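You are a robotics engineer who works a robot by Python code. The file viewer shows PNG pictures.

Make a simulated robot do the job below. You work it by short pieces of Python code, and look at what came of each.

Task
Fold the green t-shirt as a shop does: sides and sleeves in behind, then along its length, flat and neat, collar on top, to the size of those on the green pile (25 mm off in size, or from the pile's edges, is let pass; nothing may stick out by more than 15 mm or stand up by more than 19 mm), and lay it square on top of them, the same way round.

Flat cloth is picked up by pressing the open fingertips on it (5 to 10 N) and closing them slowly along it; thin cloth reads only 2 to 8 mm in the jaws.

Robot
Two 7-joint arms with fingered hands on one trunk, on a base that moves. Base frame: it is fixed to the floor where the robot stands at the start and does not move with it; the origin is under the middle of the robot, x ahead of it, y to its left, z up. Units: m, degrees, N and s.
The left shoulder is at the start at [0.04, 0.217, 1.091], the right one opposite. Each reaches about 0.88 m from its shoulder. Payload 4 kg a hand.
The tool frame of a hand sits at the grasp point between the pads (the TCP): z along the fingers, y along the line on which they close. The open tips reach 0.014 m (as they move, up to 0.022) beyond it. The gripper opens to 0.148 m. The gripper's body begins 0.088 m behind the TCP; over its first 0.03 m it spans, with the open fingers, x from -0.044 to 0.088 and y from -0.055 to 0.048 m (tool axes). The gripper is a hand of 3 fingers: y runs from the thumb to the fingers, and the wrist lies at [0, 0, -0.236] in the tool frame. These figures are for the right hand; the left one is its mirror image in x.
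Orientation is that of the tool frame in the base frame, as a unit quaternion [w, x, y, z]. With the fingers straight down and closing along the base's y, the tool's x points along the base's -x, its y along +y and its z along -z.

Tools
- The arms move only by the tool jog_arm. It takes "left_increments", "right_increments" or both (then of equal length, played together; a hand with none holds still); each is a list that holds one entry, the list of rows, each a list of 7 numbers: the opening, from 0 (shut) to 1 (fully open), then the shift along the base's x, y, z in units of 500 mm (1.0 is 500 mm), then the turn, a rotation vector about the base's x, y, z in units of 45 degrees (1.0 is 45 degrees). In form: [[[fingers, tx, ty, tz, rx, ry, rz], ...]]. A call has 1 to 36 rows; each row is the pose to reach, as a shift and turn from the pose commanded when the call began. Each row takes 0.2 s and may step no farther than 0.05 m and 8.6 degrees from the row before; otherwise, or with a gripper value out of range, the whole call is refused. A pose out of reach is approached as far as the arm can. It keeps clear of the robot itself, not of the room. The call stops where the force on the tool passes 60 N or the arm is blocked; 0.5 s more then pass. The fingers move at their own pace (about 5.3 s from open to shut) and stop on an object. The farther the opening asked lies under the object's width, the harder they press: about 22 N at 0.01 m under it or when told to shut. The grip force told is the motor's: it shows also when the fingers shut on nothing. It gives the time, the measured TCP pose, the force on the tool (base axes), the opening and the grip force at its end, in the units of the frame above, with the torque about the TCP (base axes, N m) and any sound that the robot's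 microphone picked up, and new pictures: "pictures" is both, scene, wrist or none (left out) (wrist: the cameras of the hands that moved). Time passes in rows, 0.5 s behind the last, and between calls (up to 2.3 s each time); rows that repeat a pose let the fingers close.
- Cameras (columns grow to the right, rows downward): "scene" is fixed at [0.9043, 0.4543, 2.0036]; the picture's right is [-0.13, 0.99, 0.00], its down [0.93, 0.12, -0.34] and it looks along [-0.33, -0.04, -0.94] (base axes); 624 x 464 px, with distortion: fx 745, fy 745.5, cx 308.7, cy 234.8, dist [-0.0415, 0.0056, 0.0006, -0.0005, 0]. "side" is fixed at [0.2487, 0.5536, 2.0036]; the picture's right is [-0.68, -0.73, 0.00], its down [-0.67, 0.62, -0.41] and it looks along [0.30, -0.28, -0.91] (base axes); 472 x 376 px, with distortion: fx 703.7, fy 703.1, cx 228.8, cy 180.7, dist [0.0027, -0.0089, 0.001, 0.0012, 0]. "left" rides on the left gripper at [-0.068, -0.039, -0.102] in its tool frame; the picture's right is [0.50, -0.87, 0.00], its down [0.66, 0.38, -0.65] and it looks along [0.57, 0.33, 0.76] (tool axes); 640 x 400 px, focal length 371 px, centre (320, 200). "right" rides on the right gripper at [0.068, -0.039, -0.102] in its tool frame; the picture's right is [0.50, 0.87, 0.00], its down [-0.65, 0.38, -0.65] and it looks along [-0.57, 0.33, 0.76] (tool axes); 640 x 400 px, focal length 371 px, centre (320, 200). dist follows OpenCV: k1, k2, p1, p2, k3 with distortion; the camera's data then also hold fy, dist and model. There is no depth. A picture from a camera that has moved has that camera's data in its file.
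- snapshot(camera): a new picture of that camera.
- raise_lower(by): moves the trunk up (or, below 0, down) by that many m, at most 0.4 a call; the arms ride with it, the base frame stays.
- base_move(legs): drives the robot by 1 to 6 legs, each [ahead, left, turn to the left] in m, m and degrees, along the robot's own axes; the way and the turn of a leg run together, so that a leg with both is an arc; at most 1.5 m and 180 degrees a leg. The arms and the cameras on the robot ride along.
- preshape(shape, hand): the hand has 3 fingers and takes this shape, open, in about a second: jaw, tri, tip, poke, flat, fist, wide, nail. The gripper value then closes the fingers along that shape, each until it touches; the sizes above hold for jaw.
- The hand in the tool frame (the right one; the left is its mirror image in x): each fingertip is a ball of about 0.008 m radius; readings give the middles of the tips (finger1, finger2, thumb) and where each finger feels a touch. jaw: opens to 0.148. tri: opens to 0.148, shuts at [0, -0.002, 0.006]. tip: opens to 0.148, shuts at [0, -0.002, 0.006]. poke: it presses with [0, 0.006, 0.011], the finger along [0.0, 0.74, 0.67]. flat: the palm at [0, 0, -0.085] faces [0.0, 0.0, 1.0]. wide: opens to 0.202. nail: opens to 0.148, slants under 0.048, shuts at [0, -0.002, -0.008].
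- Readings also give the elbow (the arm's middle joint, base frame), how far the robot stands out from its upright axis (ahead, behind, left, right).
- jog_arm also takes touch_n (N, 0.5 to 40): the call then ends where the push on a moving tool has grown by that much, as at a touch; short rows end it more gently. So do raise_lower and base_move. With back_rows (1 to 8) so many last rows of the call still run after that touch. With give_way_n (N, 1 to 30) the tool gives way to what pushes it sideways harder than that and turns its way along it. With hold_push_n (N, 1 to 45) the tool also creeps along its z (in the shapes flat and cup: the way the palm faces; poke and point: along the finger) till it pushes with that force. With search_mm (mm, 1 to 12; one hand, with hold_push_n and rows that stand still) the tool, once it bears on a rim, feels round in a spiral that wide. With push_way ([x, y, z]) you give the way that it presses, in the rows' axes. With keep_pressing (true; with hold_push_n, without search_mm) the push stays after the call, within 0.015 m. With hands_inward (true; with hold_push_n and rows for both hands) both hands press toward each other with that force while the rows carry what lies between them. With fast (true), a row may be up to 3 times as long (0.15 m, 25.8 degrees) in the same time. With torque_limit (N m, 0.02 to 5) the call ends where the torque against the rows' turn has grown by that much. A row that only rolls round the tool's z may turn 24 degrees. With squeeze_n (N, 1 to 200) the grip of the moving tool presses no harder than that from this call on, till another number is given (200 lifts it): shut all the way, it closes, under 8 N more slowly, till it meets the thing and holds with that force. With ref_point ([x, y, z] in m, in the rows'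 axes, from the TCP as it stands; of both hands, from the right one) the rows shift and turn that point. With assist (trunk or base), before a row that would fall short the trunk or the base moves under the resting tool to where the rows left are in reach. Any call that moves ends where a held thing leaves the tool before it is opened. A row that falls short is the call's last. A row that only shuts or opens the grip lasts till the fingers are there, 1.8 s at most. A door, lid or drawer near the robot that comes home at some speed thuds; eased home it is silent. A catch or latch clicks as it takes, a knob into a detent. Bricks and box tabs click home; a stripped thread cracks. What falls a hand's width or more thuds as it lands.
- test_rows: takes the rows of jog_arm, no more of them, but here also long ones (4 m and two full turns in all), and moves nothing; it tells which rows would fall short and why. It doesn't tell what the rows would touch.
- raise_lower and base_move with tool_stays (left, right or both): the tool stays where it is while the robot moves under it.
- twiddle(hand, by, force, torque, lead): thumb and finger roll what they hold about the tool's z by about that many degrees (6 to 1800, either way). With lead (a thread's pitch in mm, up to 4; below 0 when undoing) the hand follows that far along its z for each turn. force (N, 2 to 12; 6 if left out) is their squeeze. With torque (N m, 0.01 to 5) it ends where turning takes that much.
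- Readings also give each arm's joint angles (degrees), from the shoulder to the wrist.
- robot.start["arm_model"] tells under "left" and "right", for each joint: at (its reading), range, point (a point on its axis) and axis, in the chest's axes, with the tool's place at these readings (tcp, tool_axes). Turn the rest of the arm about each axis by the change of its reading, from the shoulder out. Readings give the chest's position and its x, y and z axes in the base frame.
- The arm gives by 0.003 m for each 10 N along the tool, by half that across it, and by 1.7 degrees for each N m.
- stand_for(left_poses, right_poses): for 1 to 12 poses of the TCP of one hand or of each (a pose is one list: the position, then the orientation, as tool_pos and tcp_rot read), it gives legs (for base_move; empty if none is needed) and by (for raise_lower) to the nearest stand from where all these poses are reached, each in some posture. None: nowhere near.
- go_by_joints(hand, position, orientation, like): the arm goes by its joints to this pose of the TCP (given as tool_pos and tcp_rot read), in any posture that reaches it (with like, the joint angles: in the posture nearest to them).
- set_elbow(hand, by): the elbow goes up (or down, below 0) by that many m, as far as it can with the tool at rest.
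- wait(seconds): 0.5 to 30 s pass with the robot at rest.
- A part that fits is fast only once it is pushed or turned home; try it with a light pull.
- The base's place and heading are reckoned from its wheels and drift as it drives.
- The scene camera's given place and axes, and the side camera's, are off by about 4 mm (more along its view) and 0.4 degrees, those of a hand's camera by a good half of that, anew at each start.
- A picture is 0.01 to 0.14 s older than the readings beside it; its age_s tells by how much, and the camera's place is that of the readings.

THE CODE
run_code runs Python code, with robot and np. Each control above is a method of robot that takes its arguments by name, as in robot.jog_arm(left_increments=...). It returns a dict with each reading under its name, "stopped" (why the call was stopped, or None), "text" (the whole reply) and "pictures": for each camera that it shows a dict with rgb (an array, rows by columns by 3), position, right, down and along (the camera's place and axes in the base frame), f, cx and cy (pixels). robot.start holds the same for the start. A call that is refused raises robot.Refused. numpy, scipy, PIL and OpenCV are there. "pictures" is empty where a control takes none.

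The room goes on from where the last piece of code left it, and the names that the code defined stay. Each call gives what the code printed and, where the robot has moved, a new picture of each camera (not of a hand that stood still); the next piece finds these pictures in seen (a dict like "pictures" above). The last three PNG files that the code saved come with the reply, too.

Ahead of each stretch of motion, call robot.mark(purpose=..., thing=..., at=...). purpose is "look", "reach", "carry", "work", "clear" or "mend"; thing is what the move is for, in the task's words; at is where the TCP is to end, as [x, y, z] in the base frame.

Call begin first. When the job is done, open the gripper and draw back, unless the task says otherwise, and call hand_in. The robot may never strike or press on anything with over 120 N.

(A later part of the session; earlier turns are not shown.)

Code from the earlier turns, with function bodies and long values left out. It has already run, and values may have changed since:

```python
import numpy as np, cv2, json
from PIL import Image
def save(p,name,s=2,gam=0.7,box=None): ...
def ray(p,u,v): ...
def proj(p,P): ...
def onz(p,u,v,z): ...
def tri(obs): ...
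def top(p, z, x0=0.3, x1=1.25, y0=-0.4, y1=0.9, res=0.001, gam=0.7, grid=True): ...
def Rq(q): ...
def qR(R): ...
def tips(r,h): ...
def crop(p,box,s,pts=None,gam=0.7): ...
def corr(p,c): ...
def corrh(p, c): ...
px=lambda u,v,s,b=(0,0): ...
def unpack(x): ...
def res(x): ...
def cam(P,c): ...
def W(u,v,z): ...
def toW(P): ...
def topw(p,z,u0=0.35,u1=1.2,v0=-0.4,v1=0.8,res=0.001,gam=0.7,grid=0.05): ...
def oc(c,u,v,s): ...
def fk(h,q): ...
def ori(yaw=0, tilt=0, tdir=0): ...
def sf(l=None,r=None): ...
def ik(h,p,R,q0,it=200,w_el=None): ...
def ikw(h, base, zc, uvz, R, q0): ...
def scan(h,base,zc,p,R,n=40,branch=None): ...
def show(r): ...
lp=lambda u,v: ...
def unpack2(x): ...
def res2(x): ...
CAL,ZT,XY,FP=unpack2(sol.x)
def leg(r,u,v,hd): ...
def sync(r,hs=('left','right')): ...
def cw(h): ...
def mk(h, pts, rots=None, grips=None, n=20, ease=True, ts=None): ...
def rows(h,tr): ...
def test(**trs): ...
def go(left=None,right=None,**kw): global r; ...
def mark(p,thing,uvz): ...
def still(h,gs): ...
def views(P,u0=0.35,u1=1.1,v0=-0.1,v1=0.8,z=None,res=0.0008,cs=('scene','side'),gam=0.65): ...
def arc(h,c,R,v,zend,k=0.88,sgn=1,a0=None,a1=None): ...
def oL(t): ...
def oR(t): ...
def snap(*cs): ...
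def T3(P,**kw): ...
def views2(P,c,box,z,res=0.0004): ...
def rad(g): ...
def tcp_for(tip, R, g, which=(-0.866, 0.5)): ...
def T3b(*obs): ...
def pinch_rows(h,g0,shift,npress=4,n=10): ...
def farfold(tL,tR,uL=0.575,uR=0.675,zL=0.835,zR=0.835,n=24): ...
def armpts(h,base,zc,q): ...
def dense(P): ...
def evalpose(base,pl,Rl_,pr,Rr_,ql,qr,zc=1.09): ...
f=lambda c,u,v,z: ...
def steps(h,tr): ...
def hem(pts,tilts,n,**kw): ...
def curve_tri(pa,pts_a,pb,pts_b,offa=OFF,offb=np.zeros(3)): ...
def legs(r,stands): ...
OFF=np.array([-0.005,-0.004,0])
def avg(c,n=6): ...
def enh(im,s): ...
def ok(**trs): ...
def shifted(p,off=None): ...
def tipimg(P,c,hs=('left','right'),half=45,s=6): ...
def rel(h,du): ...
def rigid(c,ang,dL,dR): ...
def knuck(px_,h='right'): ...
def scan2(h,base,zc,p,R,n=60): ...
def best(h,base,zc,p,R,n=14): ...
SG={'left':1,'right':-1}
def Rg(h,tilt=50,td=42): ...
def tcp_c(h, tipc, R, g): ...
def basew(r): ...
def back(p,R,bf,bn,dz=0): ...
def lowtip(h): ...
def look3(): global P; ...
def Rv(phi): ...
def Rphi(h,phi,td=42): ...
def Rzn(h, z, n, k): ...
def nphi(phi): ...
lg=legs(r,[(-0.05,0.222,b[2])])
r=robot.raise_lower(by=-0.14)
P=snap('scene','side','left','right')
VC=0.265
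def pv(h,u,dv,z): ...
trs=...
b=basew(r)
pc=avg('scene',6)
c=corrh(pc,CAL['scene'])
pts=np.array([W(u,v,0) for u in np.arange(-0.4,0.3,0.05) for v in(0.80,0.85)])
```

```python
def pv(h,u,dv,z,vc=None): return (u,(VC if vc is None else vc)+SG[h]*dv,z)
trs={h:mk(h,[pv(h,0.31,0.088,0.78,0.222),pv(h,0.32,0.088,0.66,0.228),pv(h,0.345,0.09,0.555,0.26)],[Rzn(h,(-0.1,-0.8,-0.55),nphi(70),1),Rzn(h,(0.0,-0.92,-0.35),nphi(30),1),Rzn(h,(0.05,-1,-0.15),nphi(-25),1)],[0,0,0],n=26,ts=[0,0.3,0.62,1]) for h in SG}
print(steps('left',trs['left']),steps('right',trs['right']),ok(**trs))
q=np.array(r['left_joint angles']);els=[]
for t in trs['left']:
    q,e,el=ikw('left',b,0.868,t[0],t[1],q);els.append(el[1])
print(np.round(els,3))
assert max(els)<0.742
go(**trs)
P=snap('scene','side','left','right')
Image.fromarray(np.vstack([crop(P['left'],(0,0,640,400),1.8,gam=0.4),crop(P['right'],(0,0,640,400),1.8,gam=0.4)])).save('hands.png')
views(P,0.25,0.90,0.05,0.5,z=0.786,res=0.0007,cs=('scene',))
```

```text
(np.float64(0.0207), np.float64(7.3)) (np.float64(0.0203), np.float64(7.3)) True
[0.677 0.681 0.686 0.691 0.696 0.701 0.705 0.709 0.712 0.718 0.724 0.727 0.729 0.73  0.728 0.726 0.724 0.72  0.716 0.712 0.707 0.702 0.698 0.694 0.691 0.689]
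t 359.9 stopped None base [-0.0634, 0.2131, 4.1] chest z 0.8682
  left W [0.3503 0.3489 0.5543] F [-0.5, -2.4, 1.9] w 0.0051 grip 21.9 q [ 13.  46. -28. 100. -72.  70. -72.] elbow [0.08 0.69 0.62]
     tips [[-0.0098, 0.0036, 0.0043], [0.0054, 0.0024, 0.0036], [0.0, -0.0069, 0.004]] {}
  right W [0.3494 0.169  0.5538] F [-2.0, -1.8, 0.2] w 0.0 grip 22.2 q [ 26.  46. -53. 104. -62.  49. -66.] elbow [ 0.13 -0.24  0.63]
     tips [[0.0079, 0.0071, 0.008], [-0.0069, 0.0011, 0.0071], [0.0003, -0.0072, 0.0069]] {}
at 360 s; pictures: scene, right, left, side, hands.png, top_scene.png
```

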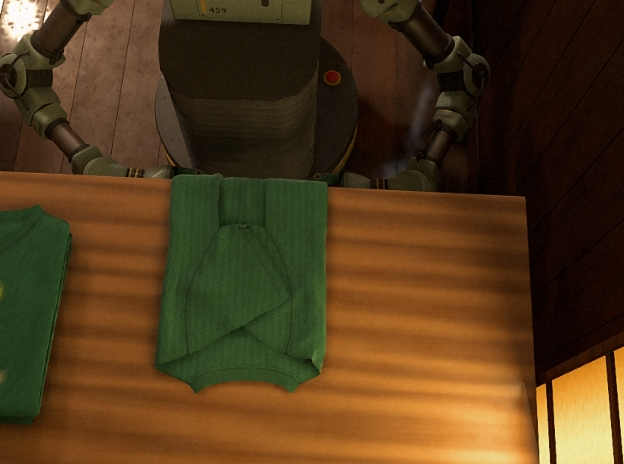

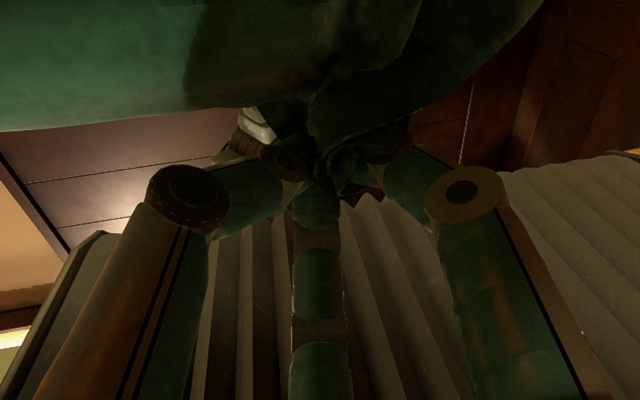

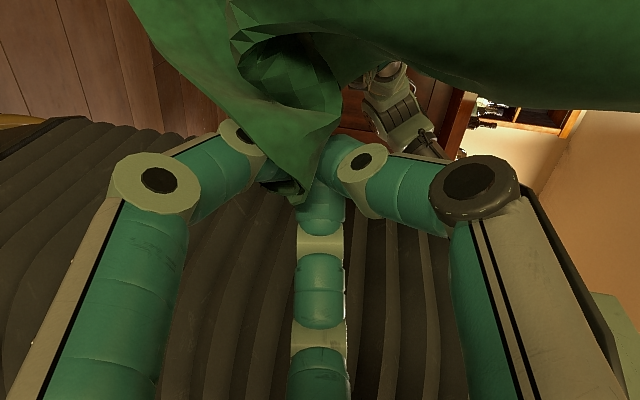

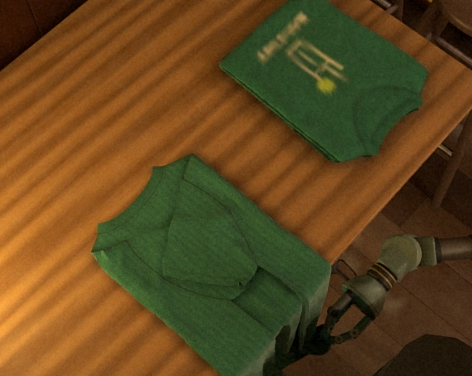

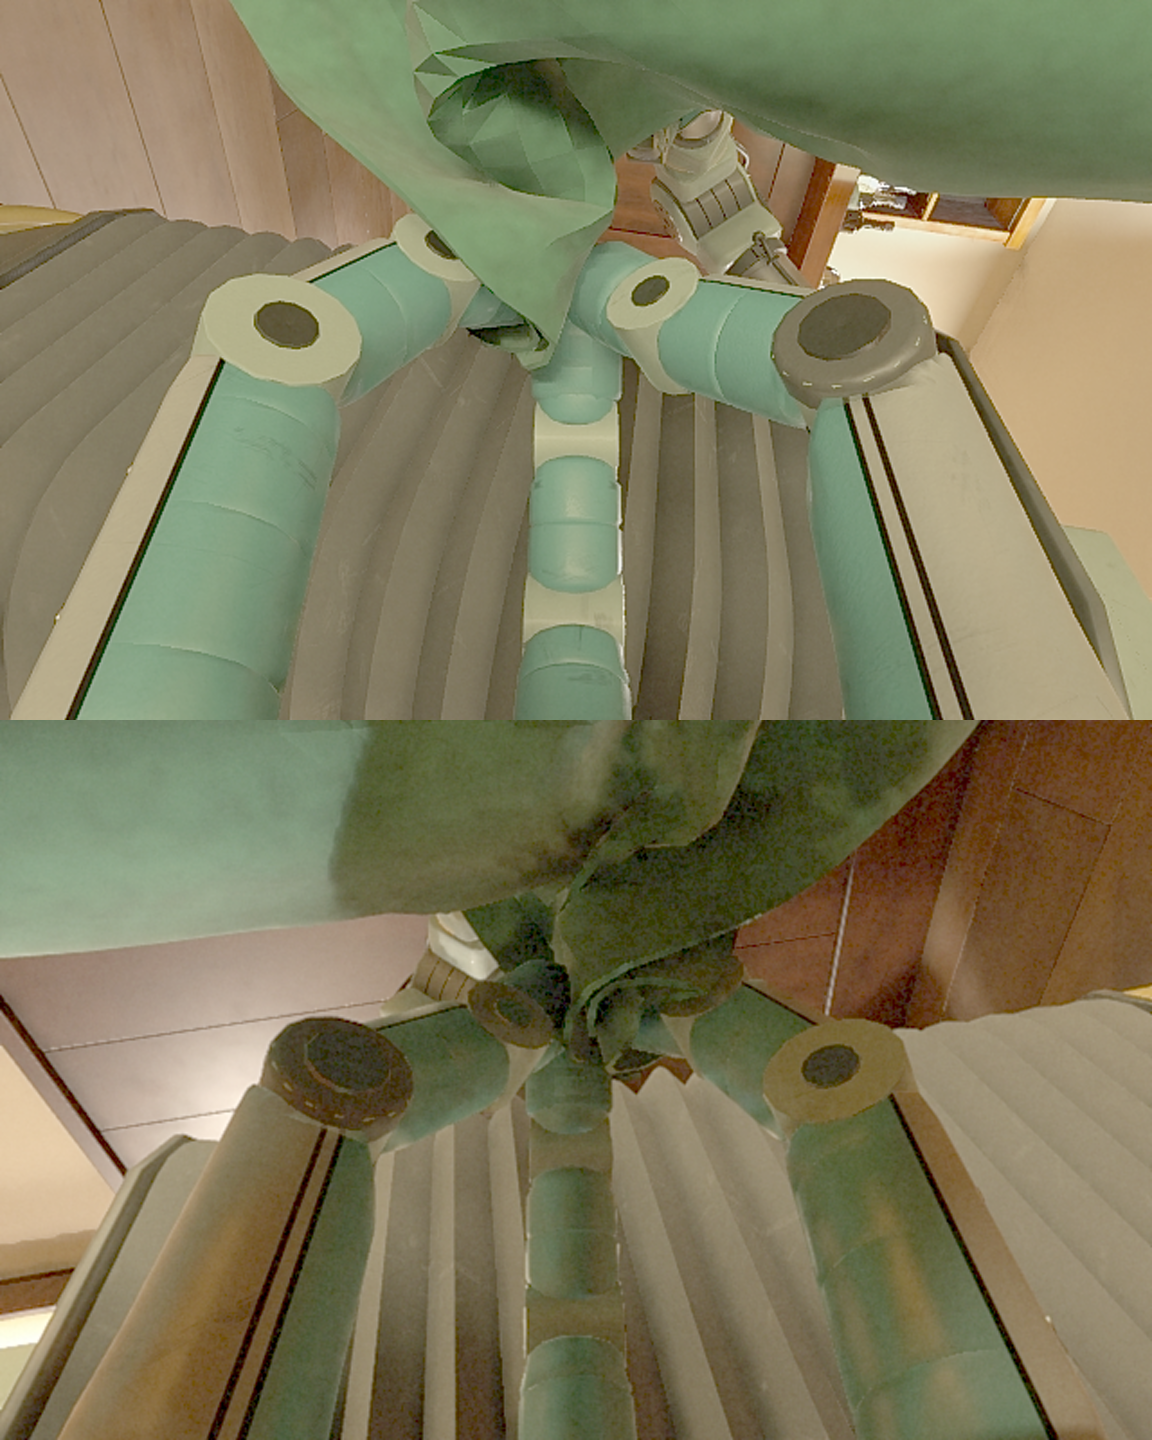

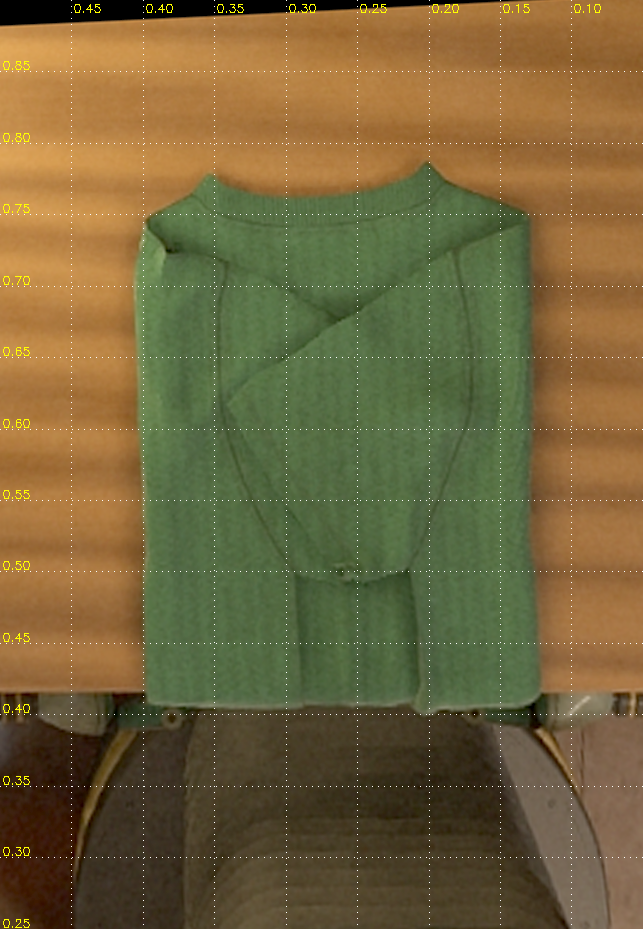

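```python
GL=0.6
trs={h:mk(h,[pv(h,0.343,0.092,0.545,0.261),pv(h,0.325,0.125,0.525,0.263),pv(h,0.345,0.18,0.51),pv(h,0.395,0.19,0.505)],[Rzn(h,(0.05,-1,-0.15),nphi(-35),1),Rzn(h,(0.05,-1,-0.12),nphi(-50),1),Rzn(h,(0.05,-1,-0.08),nphi(-72),1),Rzn(h,(0.03,-1,-0.05),nphi(-90),1)],[0.18,0.33,0.48,GL],n=20,ease=False,ts=[0,0.25,0.5,0.76,1]) for h in SG}
assert ok(**trs)
def elb(trs,zc):
    q=np.array(r['left_joint angles']);els=[];b=basew(r)
    for t in trs['left']:
        q,e,el=ikw('left',b,zc,t[0],t[1],q);els.append(el[1])
    return round(max(els),3),q.round()
print(elb(trs,0.868));assert elb(trs,0.868)[0]<0.748
go(**trs)
P=snap('scene','side','left','right')
Image.fromarray(np.vstack([crop(P['left'],(0,0,640,400),1.8,gam=0.4),crop(P['right'],(0,0,640,400),1.8,gam=0.4)])).save('hands.png')
Image.fromarray(crop(P['side'],(220,220,420,376),5,gam=0.4)).save('a.png')
```

```text
(np.float64(0.695), array([  22.,   42.,  -28.,   61.,  -76.,  106., -171.]))
t 364.9 stopped None base [-0.0634, 0.2131, 4.1] chest z 0.8682
  left W [0.4003 0.4544 0.5041] F [-0.3, -3.1, 1.6] w 0.0881 grip 0.1 q [  23.   42.  -30.   60.  -76.  106. -171.] elbow [0.13 0.67 0.62]
     tips [[-0.0454, 0.0267, 0.0066], [0.045, 0.0263, 0.006], [0.0, -0.0518, 0.0065]] {}
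  right W [0.3996 0.0742 0.5039] F [-1.9, -1.6, 0.6] w 0.0885 grip 0.0 q [  25.   39.  -40.   72.  -65.   85. -160.] elbow [ 0.13 -0.22  0.61]
     tips [[0.0452, 0.0257, 0.0065], [-0.0452, 0.026, 0.0055], [0.0006, -0.0519, 0.0056]] {}
at 365 s; pictures: scene, right, left, side, hands.png, a.png
```

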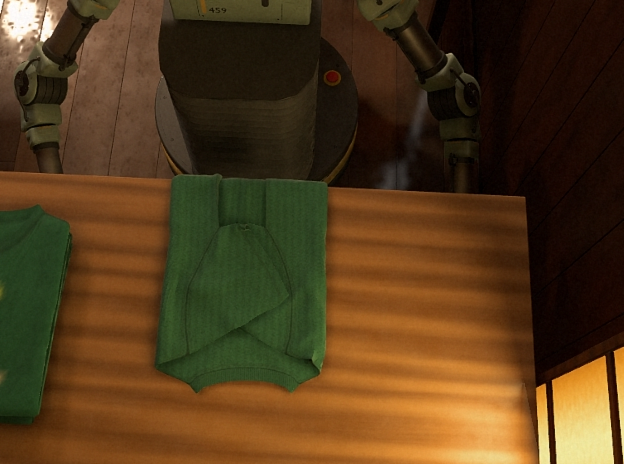

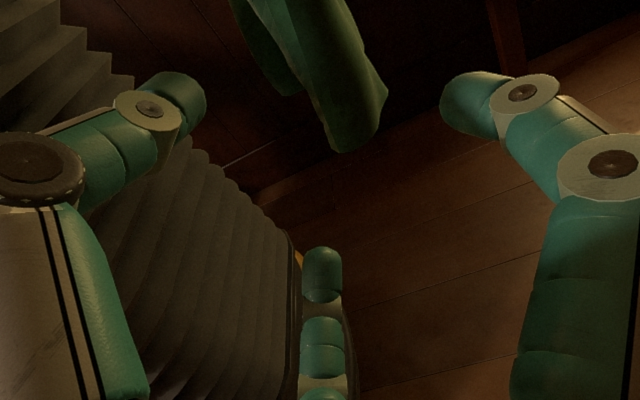

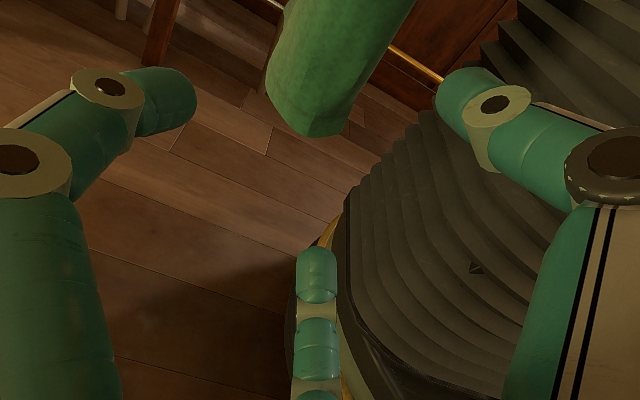

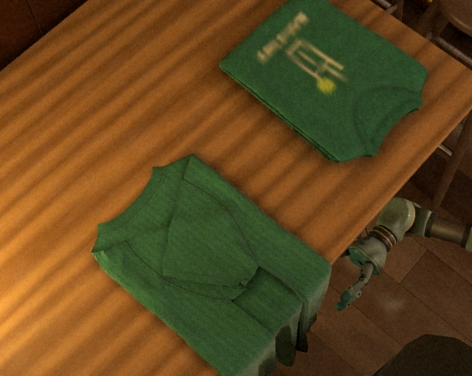

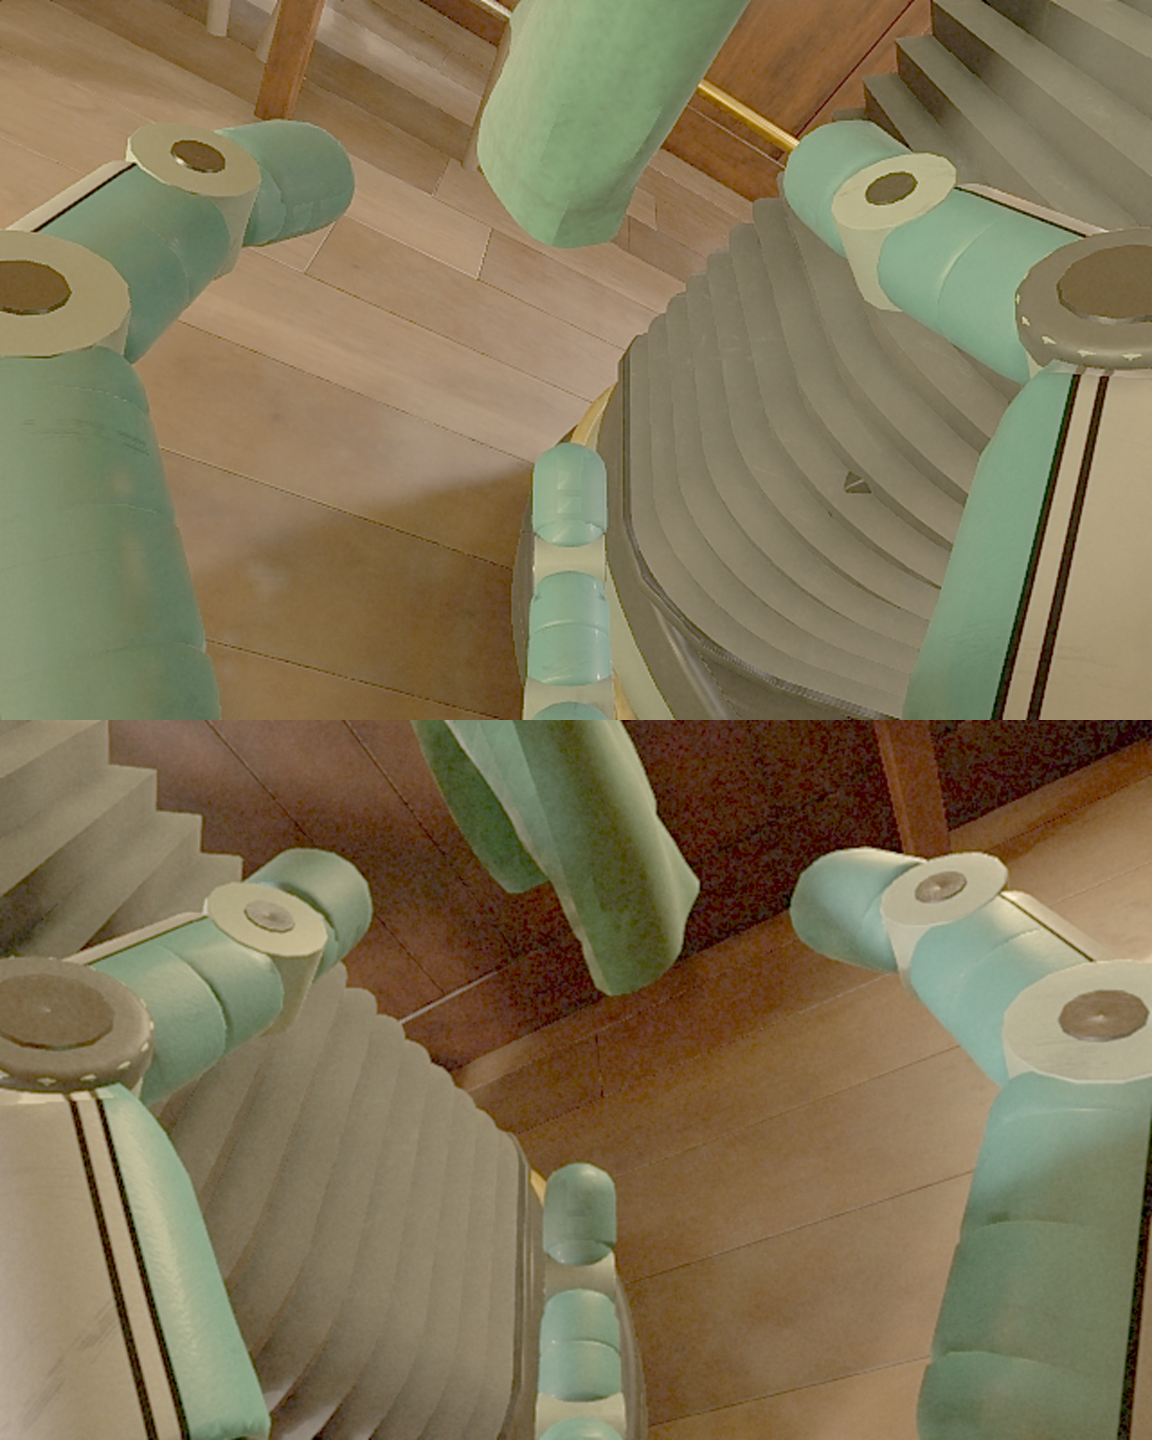

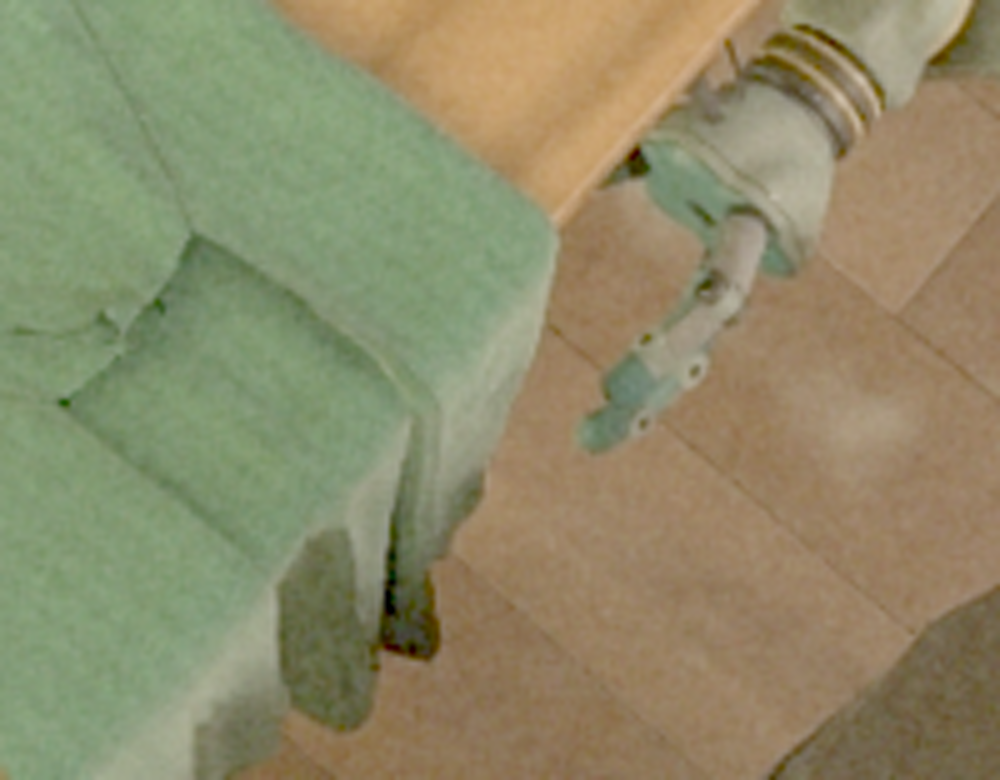

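```python
def onv(p,x,y,v):
    o,d=ray(p,x,y);o=toW(o);d=toW(d);return o+d*(v-o[1])/d[1]
for h,pxs,vs in(('left',[(268,92),(305,136),(345,125),(412,3),(286,3)],(0.40,0.385,0.37)),('right',[(340,152),(388,92),(378,128),(290,95),(343,2),(250,2)],(0.13,0.145,0.16))):
    c=shifted(cam(P,h))
    for x in pxs: print(h,x,[onv(c,*x,v).round(3) for v in vs])
ps=avg('side',6);c=corrh(ps,CAL['side'])
for x in [(302,350),(306,349),(288,365),(316,318),(308,333)]: print(x,toW(onz(c,*x,0.48)).round(3))
Image.fromarray(topw(c,0.48,0.30,0.50,0.05,0.35,0.0003,0.4)).save('a.png')
```

```text
left (268, 92) [array([0.417, 0.4  , 0.494]), array([0.416, 0.385, 0.486]), array([0.415, 0.37 , 0.478])]
left (305, 136) [array([0.392, 0.4  , 0.482]), array([0.388, 0.385, 0.473]), array([0.384, 0.37 , 0.464])]
left (345, 125) [array([0.378, 0.4  , 0.498]), array([0.373, 0.385, 0.49 ]), array([0.368, 0.37 , 0.483])]
left (412, 3) [array([0.385, 0.4  , 0.556]), array([0.381, 0.385, 0.554]), array([0.377, 0.37 , 0.552])]
left (286, 3) [array([0.427, 0.4  , 0.531]), array([0.427, 0.385, 0.527]), array([0.426, 0.37 , 0.522])]
right (340, 152) [array([0.392, 0.13 , 0.476]), array([0.388, 0.145, 0.466]), array([0.384, 0.16 , 0.456])]
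right (388, 92) [array([0.426, 0.13 , 0.494]), array([0.425, 0.145, 0.486]), array([0.425, 0.16 , 0.477])]
right (378, 128) [array([0.414, 0.13 , 0.479]), array([0.412, 0.145, 0.469]), array([0.411, 0.16 , 0.459])]
right (290, 95) [array([0.387, 0.13 , 0.516]), array([0.383, 0.145, 0.509]), array([0.378, 0.16 , 0.503])]
right (343, 2) [array([0.425, 0.13 , 0.537]), array([0.424, 0.145, 0.533]), array([0.424, 0.16 , 0.529])]
right (250, 2) [array([0.394, 0.13 , 0.555]), array([0.391, 0.145, 0.553]), array([0.387, 0.16 , 0.551])]
(302, 350) [0.367 0.212 0.48 ]
(306, 349) [0.362 0.204 0.48 ]
(288, 365) [0.369 0.256 0.48 ]
(316, 318) [0.389 0.138 0.48 ]
(308, 333) [0.381 0.175 0.48 ]
at 365 s; pictures: a.png
```

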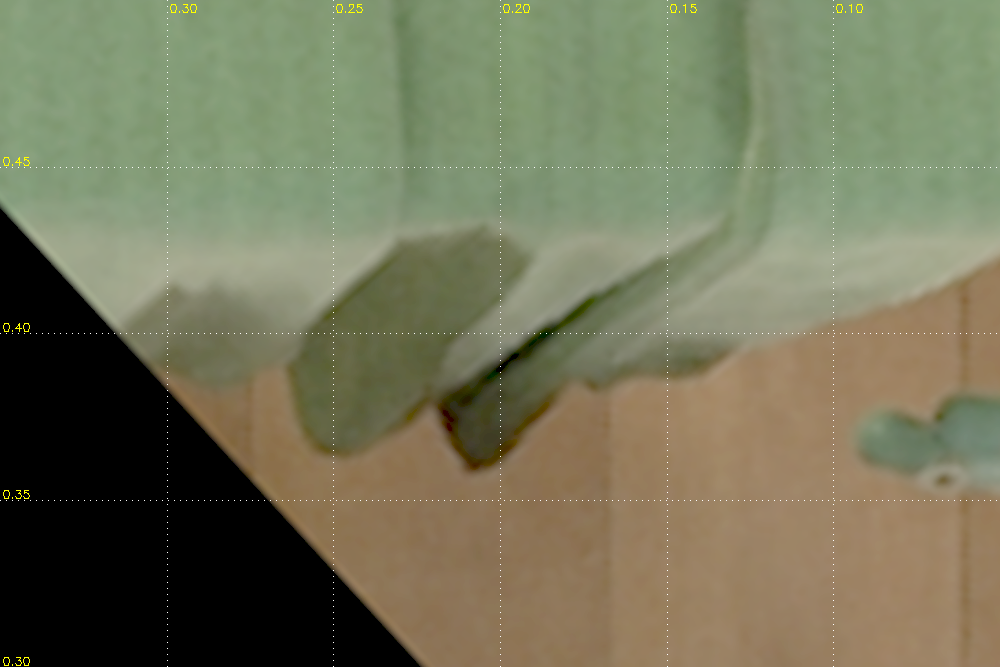

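```python
GL=0.72
RA={h:Rzn(h,(0.03,-1,-0.05),nphi(-87),1) for h in SG}
TA={'left':np.array([0.387,0.356,0.511]),'right':np.array([0.392,0.171,0.508])}
trs={h:mk(h,[TA[h]+[0,SG[h]*0.07,0],TA[h]],[RA[h]]*2,[GL,GL],n=11,ts=[0,0.36,1]) for h in SG}
assert ok(**trs)
go(**trs)
P=snap('scene','side','left','right')
Image.fromarray(np.vstack([crop(P['left'],(0,0,640,400),1.8,gam=0.4),crop(P['right'],(0,0,640,400),1.8,gam=0.4)])).save('hands.png')
Image.fromarray(crop(P['side'],(220,220,420,376),5,gam=0.4)).save('a.png')
```

```text
t 368.1 stopped None base [-0.0633, 0.2131, 4.1] chest z 0.8682
  left W [0.3921 0.3551 0.51  ] F [-1.1, -2.6, 1.3] w 0.1049 grip 0.1 q [  18.   36.  -28.   77.  -76.   88. -152.] elbow [0.12 0.64 0.59]
     tips [[-0.0512, 0.0302, 0.0062], [0.0527, 0.0295, 0.0059], [-0.0008, -0.0605, 0.0057]] {}
  right W [0.3966 0.1703 0.507 ] F [-1.5, -1.4, 0.4] w 0.1057 grip 0.0 q [  24.   32.  -42.   81.  -68.   70. -145.] elbow [ 0.14 -0.18  0.59]
     tips [[0.0535, 0.0308, 0.0062], [-0.0523, 0.0295, 0.006], [-0.0003, -0.0608, 0.0053]] {}
at 368 s; pictures: scene, right, left, side, hands.png, a.png
```

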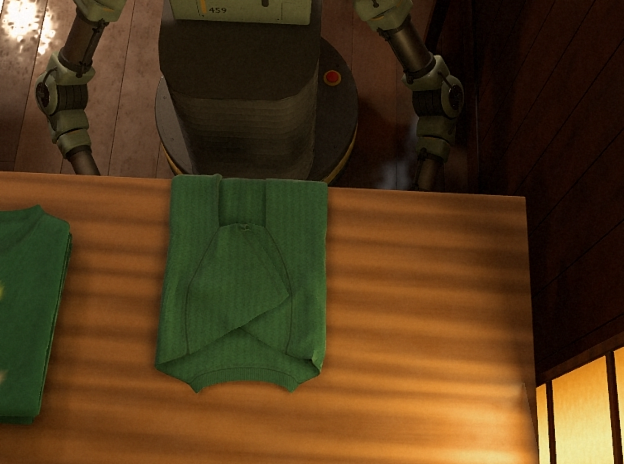

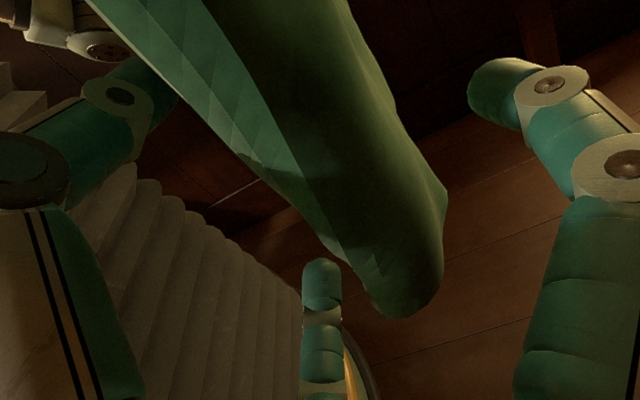

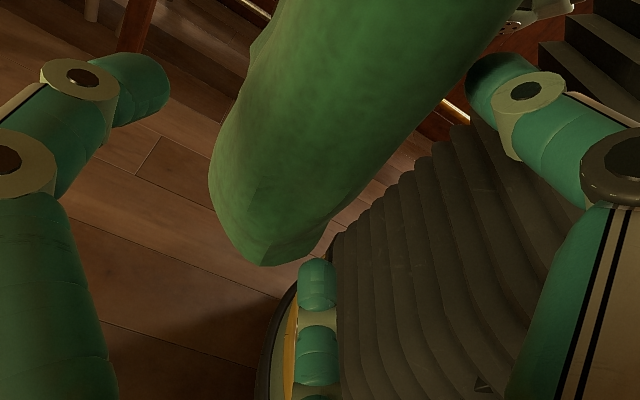

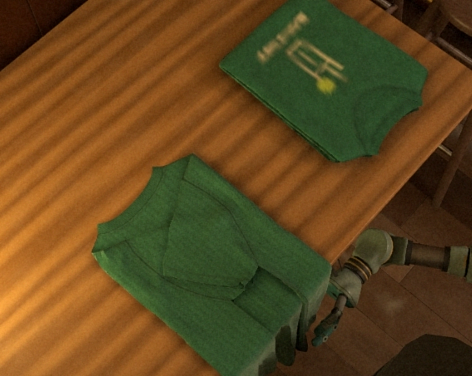

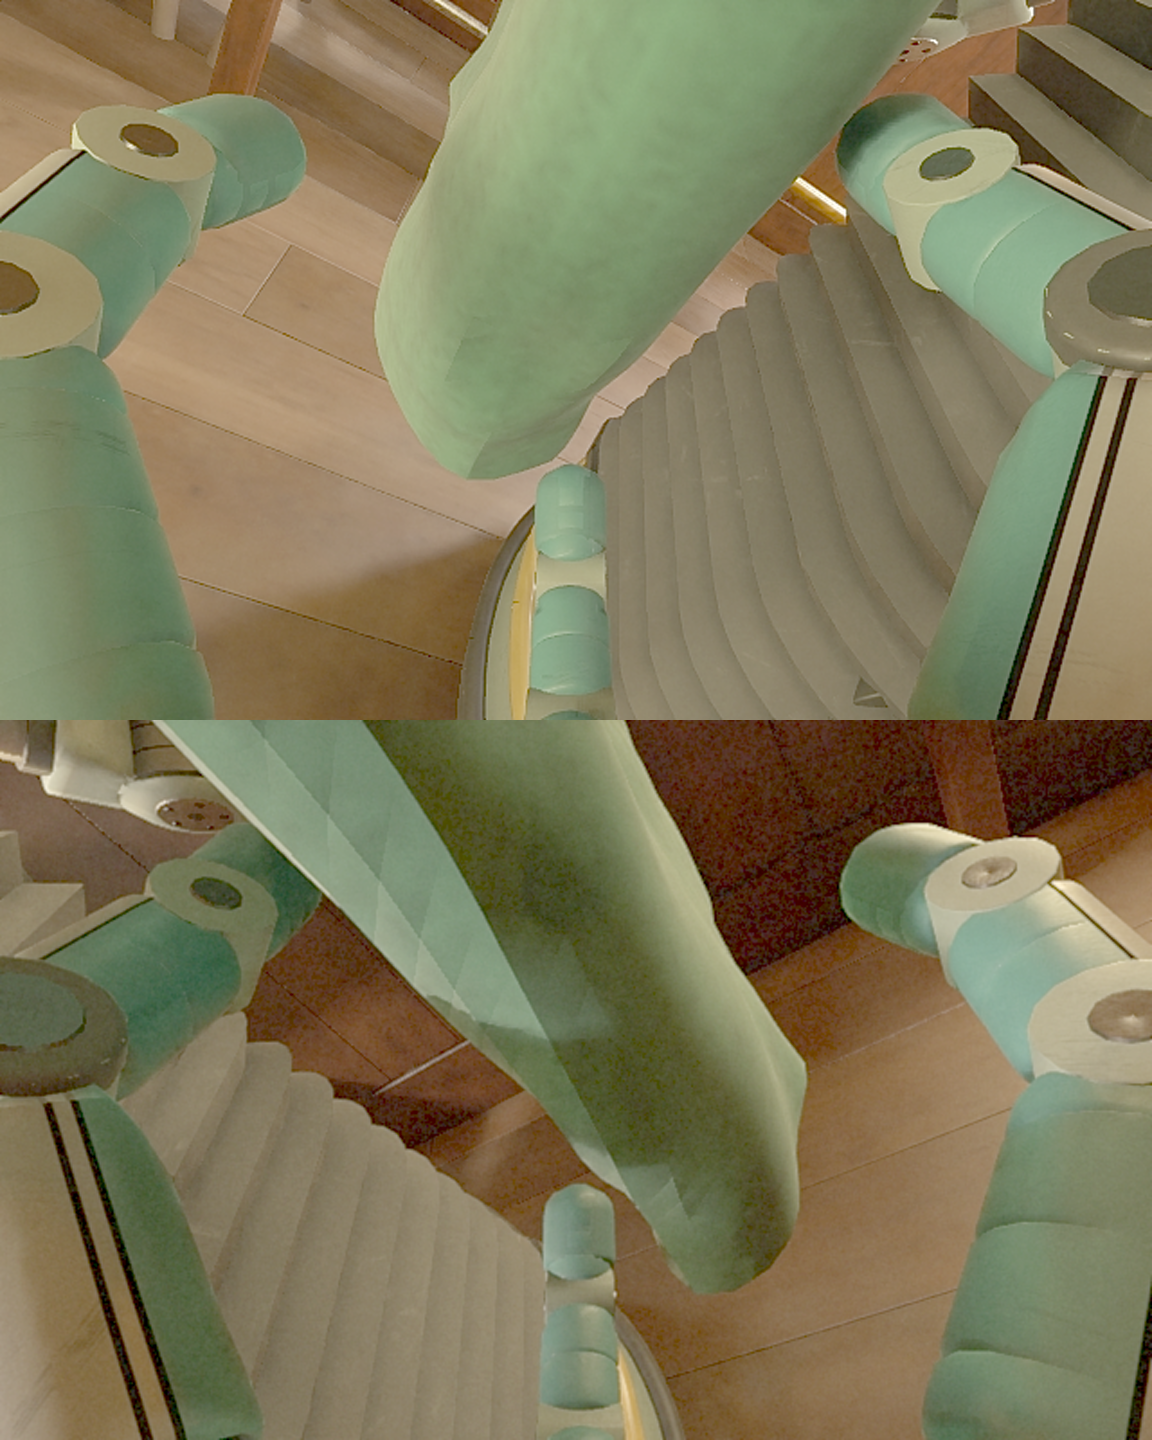

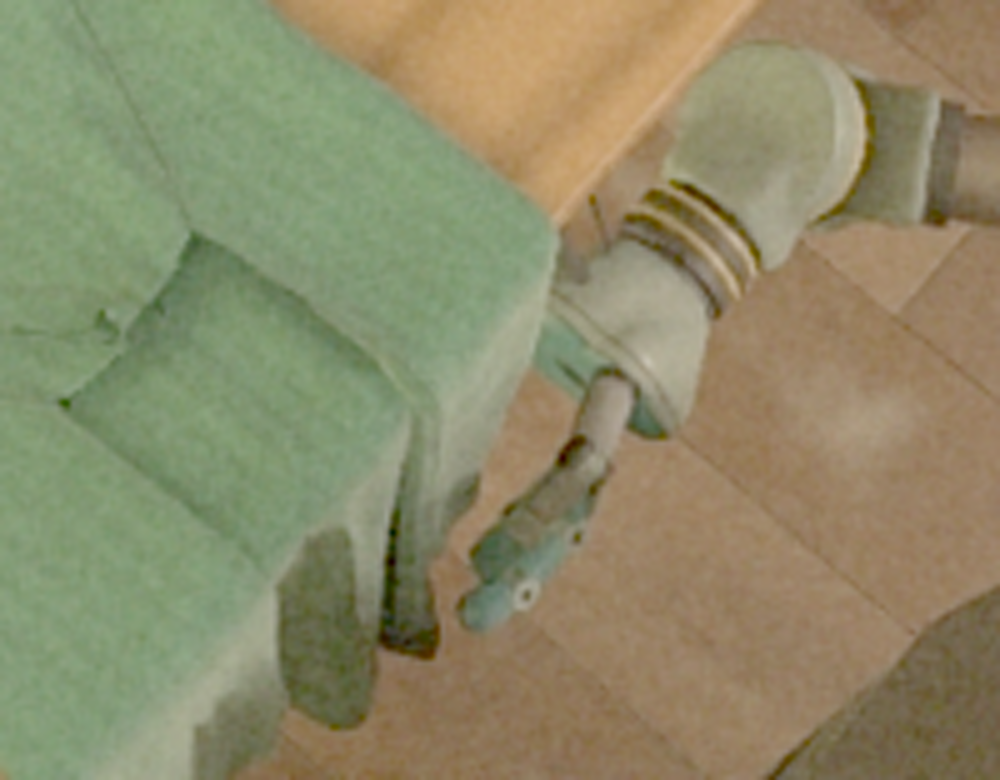

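```python
for h,pxs,vs in(('left',[(208,178),(260,266),(312,256)],(0.40,0.385,0.37)),('right',[(398,317),(448,195),(443,285)],(0.13,0.145,0.16))):
    c=shifted(cam(P,h))
    for x in pxs: print(h,x,[onv(c,*x,v).round(3) for v in vs])
```

```text
left (208, 178) [array([0.42 , 0.4  , 0.528]), array([0.419, 0.385, 0.514]), array([0.418, 0.37 , 0.5  ])]
left (260, 266) [array([0.399, 0.4  , 0.508]), array([0.392, 0.385, 0.488]), array([0.385, 0.37 , 0.469])]
left (312, 256) [array([0.39 , 0.4  , 0.519]), array([0.381, 0.385, 0.503]), array([0.372, 0.37 , 0.486])]
right (398, 317) [array([0.397, 0.13 , 0.478]), array([0.389, 0.145, 0.452]), array([0.38 , 0.16 , 0.426])]
right (448, 195) [array([0.428, 0.13 , 0.518]), array([0.428, 0.145, 0.503]), array([0.427, 0.16 , 0.487])]
right (443, 285) [array([0.415, 0.13 , 0.486]), array([0.411, 0.145, 0.462]), array([0.407, 0.16 , 0.438])]
at 368 s; pictures: none, as the robot has not moved
```

```python
c=shifted(cam(P,'left'));print(toW(c['position']))
for x in [(460,77),(420,125),(380,172),(335,215),(245,75),(230,120),(272,18)]: print(x,[onv(c,*x,v).round(3) for v in (0.40,0.385,0.37,0.355)])
ps=avg('side',4);c=corrh(ps,CAL['side'])
Image.fromarray(topw(c,0.48,0.30,0.50,0.05,0.40,0.0003,0.4)).save('a.png')
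```

```text
[0.4249 0.4573 0.5817]
(460, 77) [array([0.395, 0.4  , 0.571]), array([0.387, 0.385, 0.568]), array([0.379, 0.37 , 0.565]), array([0.371, 0.355, 0.562])]
(420, 125) [array([0.394, 0.4  , 0.561]), array([0.386, 0.385, 0.556]), array([0.378, 0.37 , 0.55 ]), array([0.37 , 0.355, 0.545])]
(380, 172) [array([0.393, 0.4  , 0.549]), array([0.385, 0.385, 0.54 ]), array([0.376, 0.37 , 0.532]), array([0.368, 0.355, 0.523])]
(335, 215) [array([0.394, 0.4  , 0.534]), array([0.385, 0.385, 0.522]), array([0.377, 0.37 , 0.509]), array([0.369, 0.355, 0.497])]
(245, 75) [array([0.423, 0.4  , 0.552]), array([0.423, 0.385, 0.544]), array([0.423, 0.37 , 0.536]), array([0.422, 0.355, 0.529])]
(230, 120) [array([0.422, 0.4  , 0.543]), array([0.421, 0.385, 0.533]), array([0.421, 0.37 , 0.522]), array([0.42 , 0.355, 0.512])]
(272, 18) [array([0.424, 0.4  , 0.562]), array([0.424, 0.385, 0.557]), array([0.423, 0.37 , 0.552]), array([0.423, 0.355, 0.547])]
at 368 s; pictures: a.png
```

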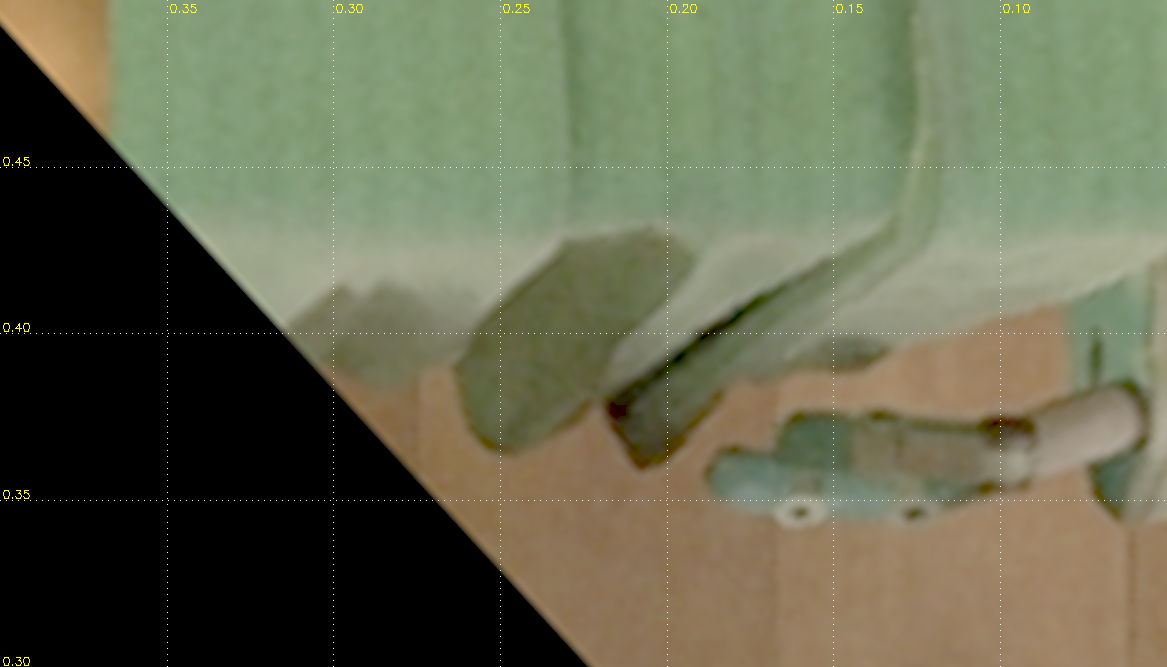

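```python
n=21;trs={}
for h,(u0,u1,dv,dz) in(('left',(0.356,0.366,-0.025,-0.004)),('right',(0.361,0.371,0.0,0.0))):
    t=[]
    for i in range(1,n+1):
        g=GL*(1-i/n);up=u0+(u1-u0)*max(0,(i-12)/9);k=min(1,i/6)
        t.append((np.array([up+rad(g)/2,TA[h][1]+dv*k,TA[h][2]+dz*k]),RA[h],g))
    trs[h]=t+[t[-1]]*2
assert ok(**trs)
go(**trs)
P=snap('scene','side','left','right')
Image.fromarray(np.vstack([crop(P['left'],(0,0,640,400),1.8,gam=0.4),crop(P['right'],(0,0,640,400),1.8,gam=0.4)])).save('hands.png')
Image.fromarray(crop(P['side'],(220,220,420,376),5,gam=0.4)).save('a.png')
```

```text
t 374.3 stopped None base [-0.0633, 0.2131, 4.1] chest z 0.8682
  left W [0.3763 0.3303 0.5065] F [-0.8, -2.6, 1.1] w 0.0152 grip 21.5 q [  15.   34.  -26.   82.  -78.   84. -148.] elbow [0.1  0.63 0.58]
     tips [[-0.0086, 0.0052, 0.0029], [0.0085, 0.0039, 0.003], [0.0, -0.0088, 0.0027]] {}
  right W [0.3794 0.1704 0.5062] F [-1.2, -1.0, 1.0] w 0.0152 grip 22.0 q [  21.   34.  -42.   85.  -68.   68. -144.] elbow [ 0.13 -0.18  0.58]
     tips [[0.0085, 0.0039, 0.0033], [-0.0067, 0.0015, 0.003], [-0.0002, -0.0107, 0.0028]] {}
at 375 s; pictures: scene, right, left, side, hands.png, a.png
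```

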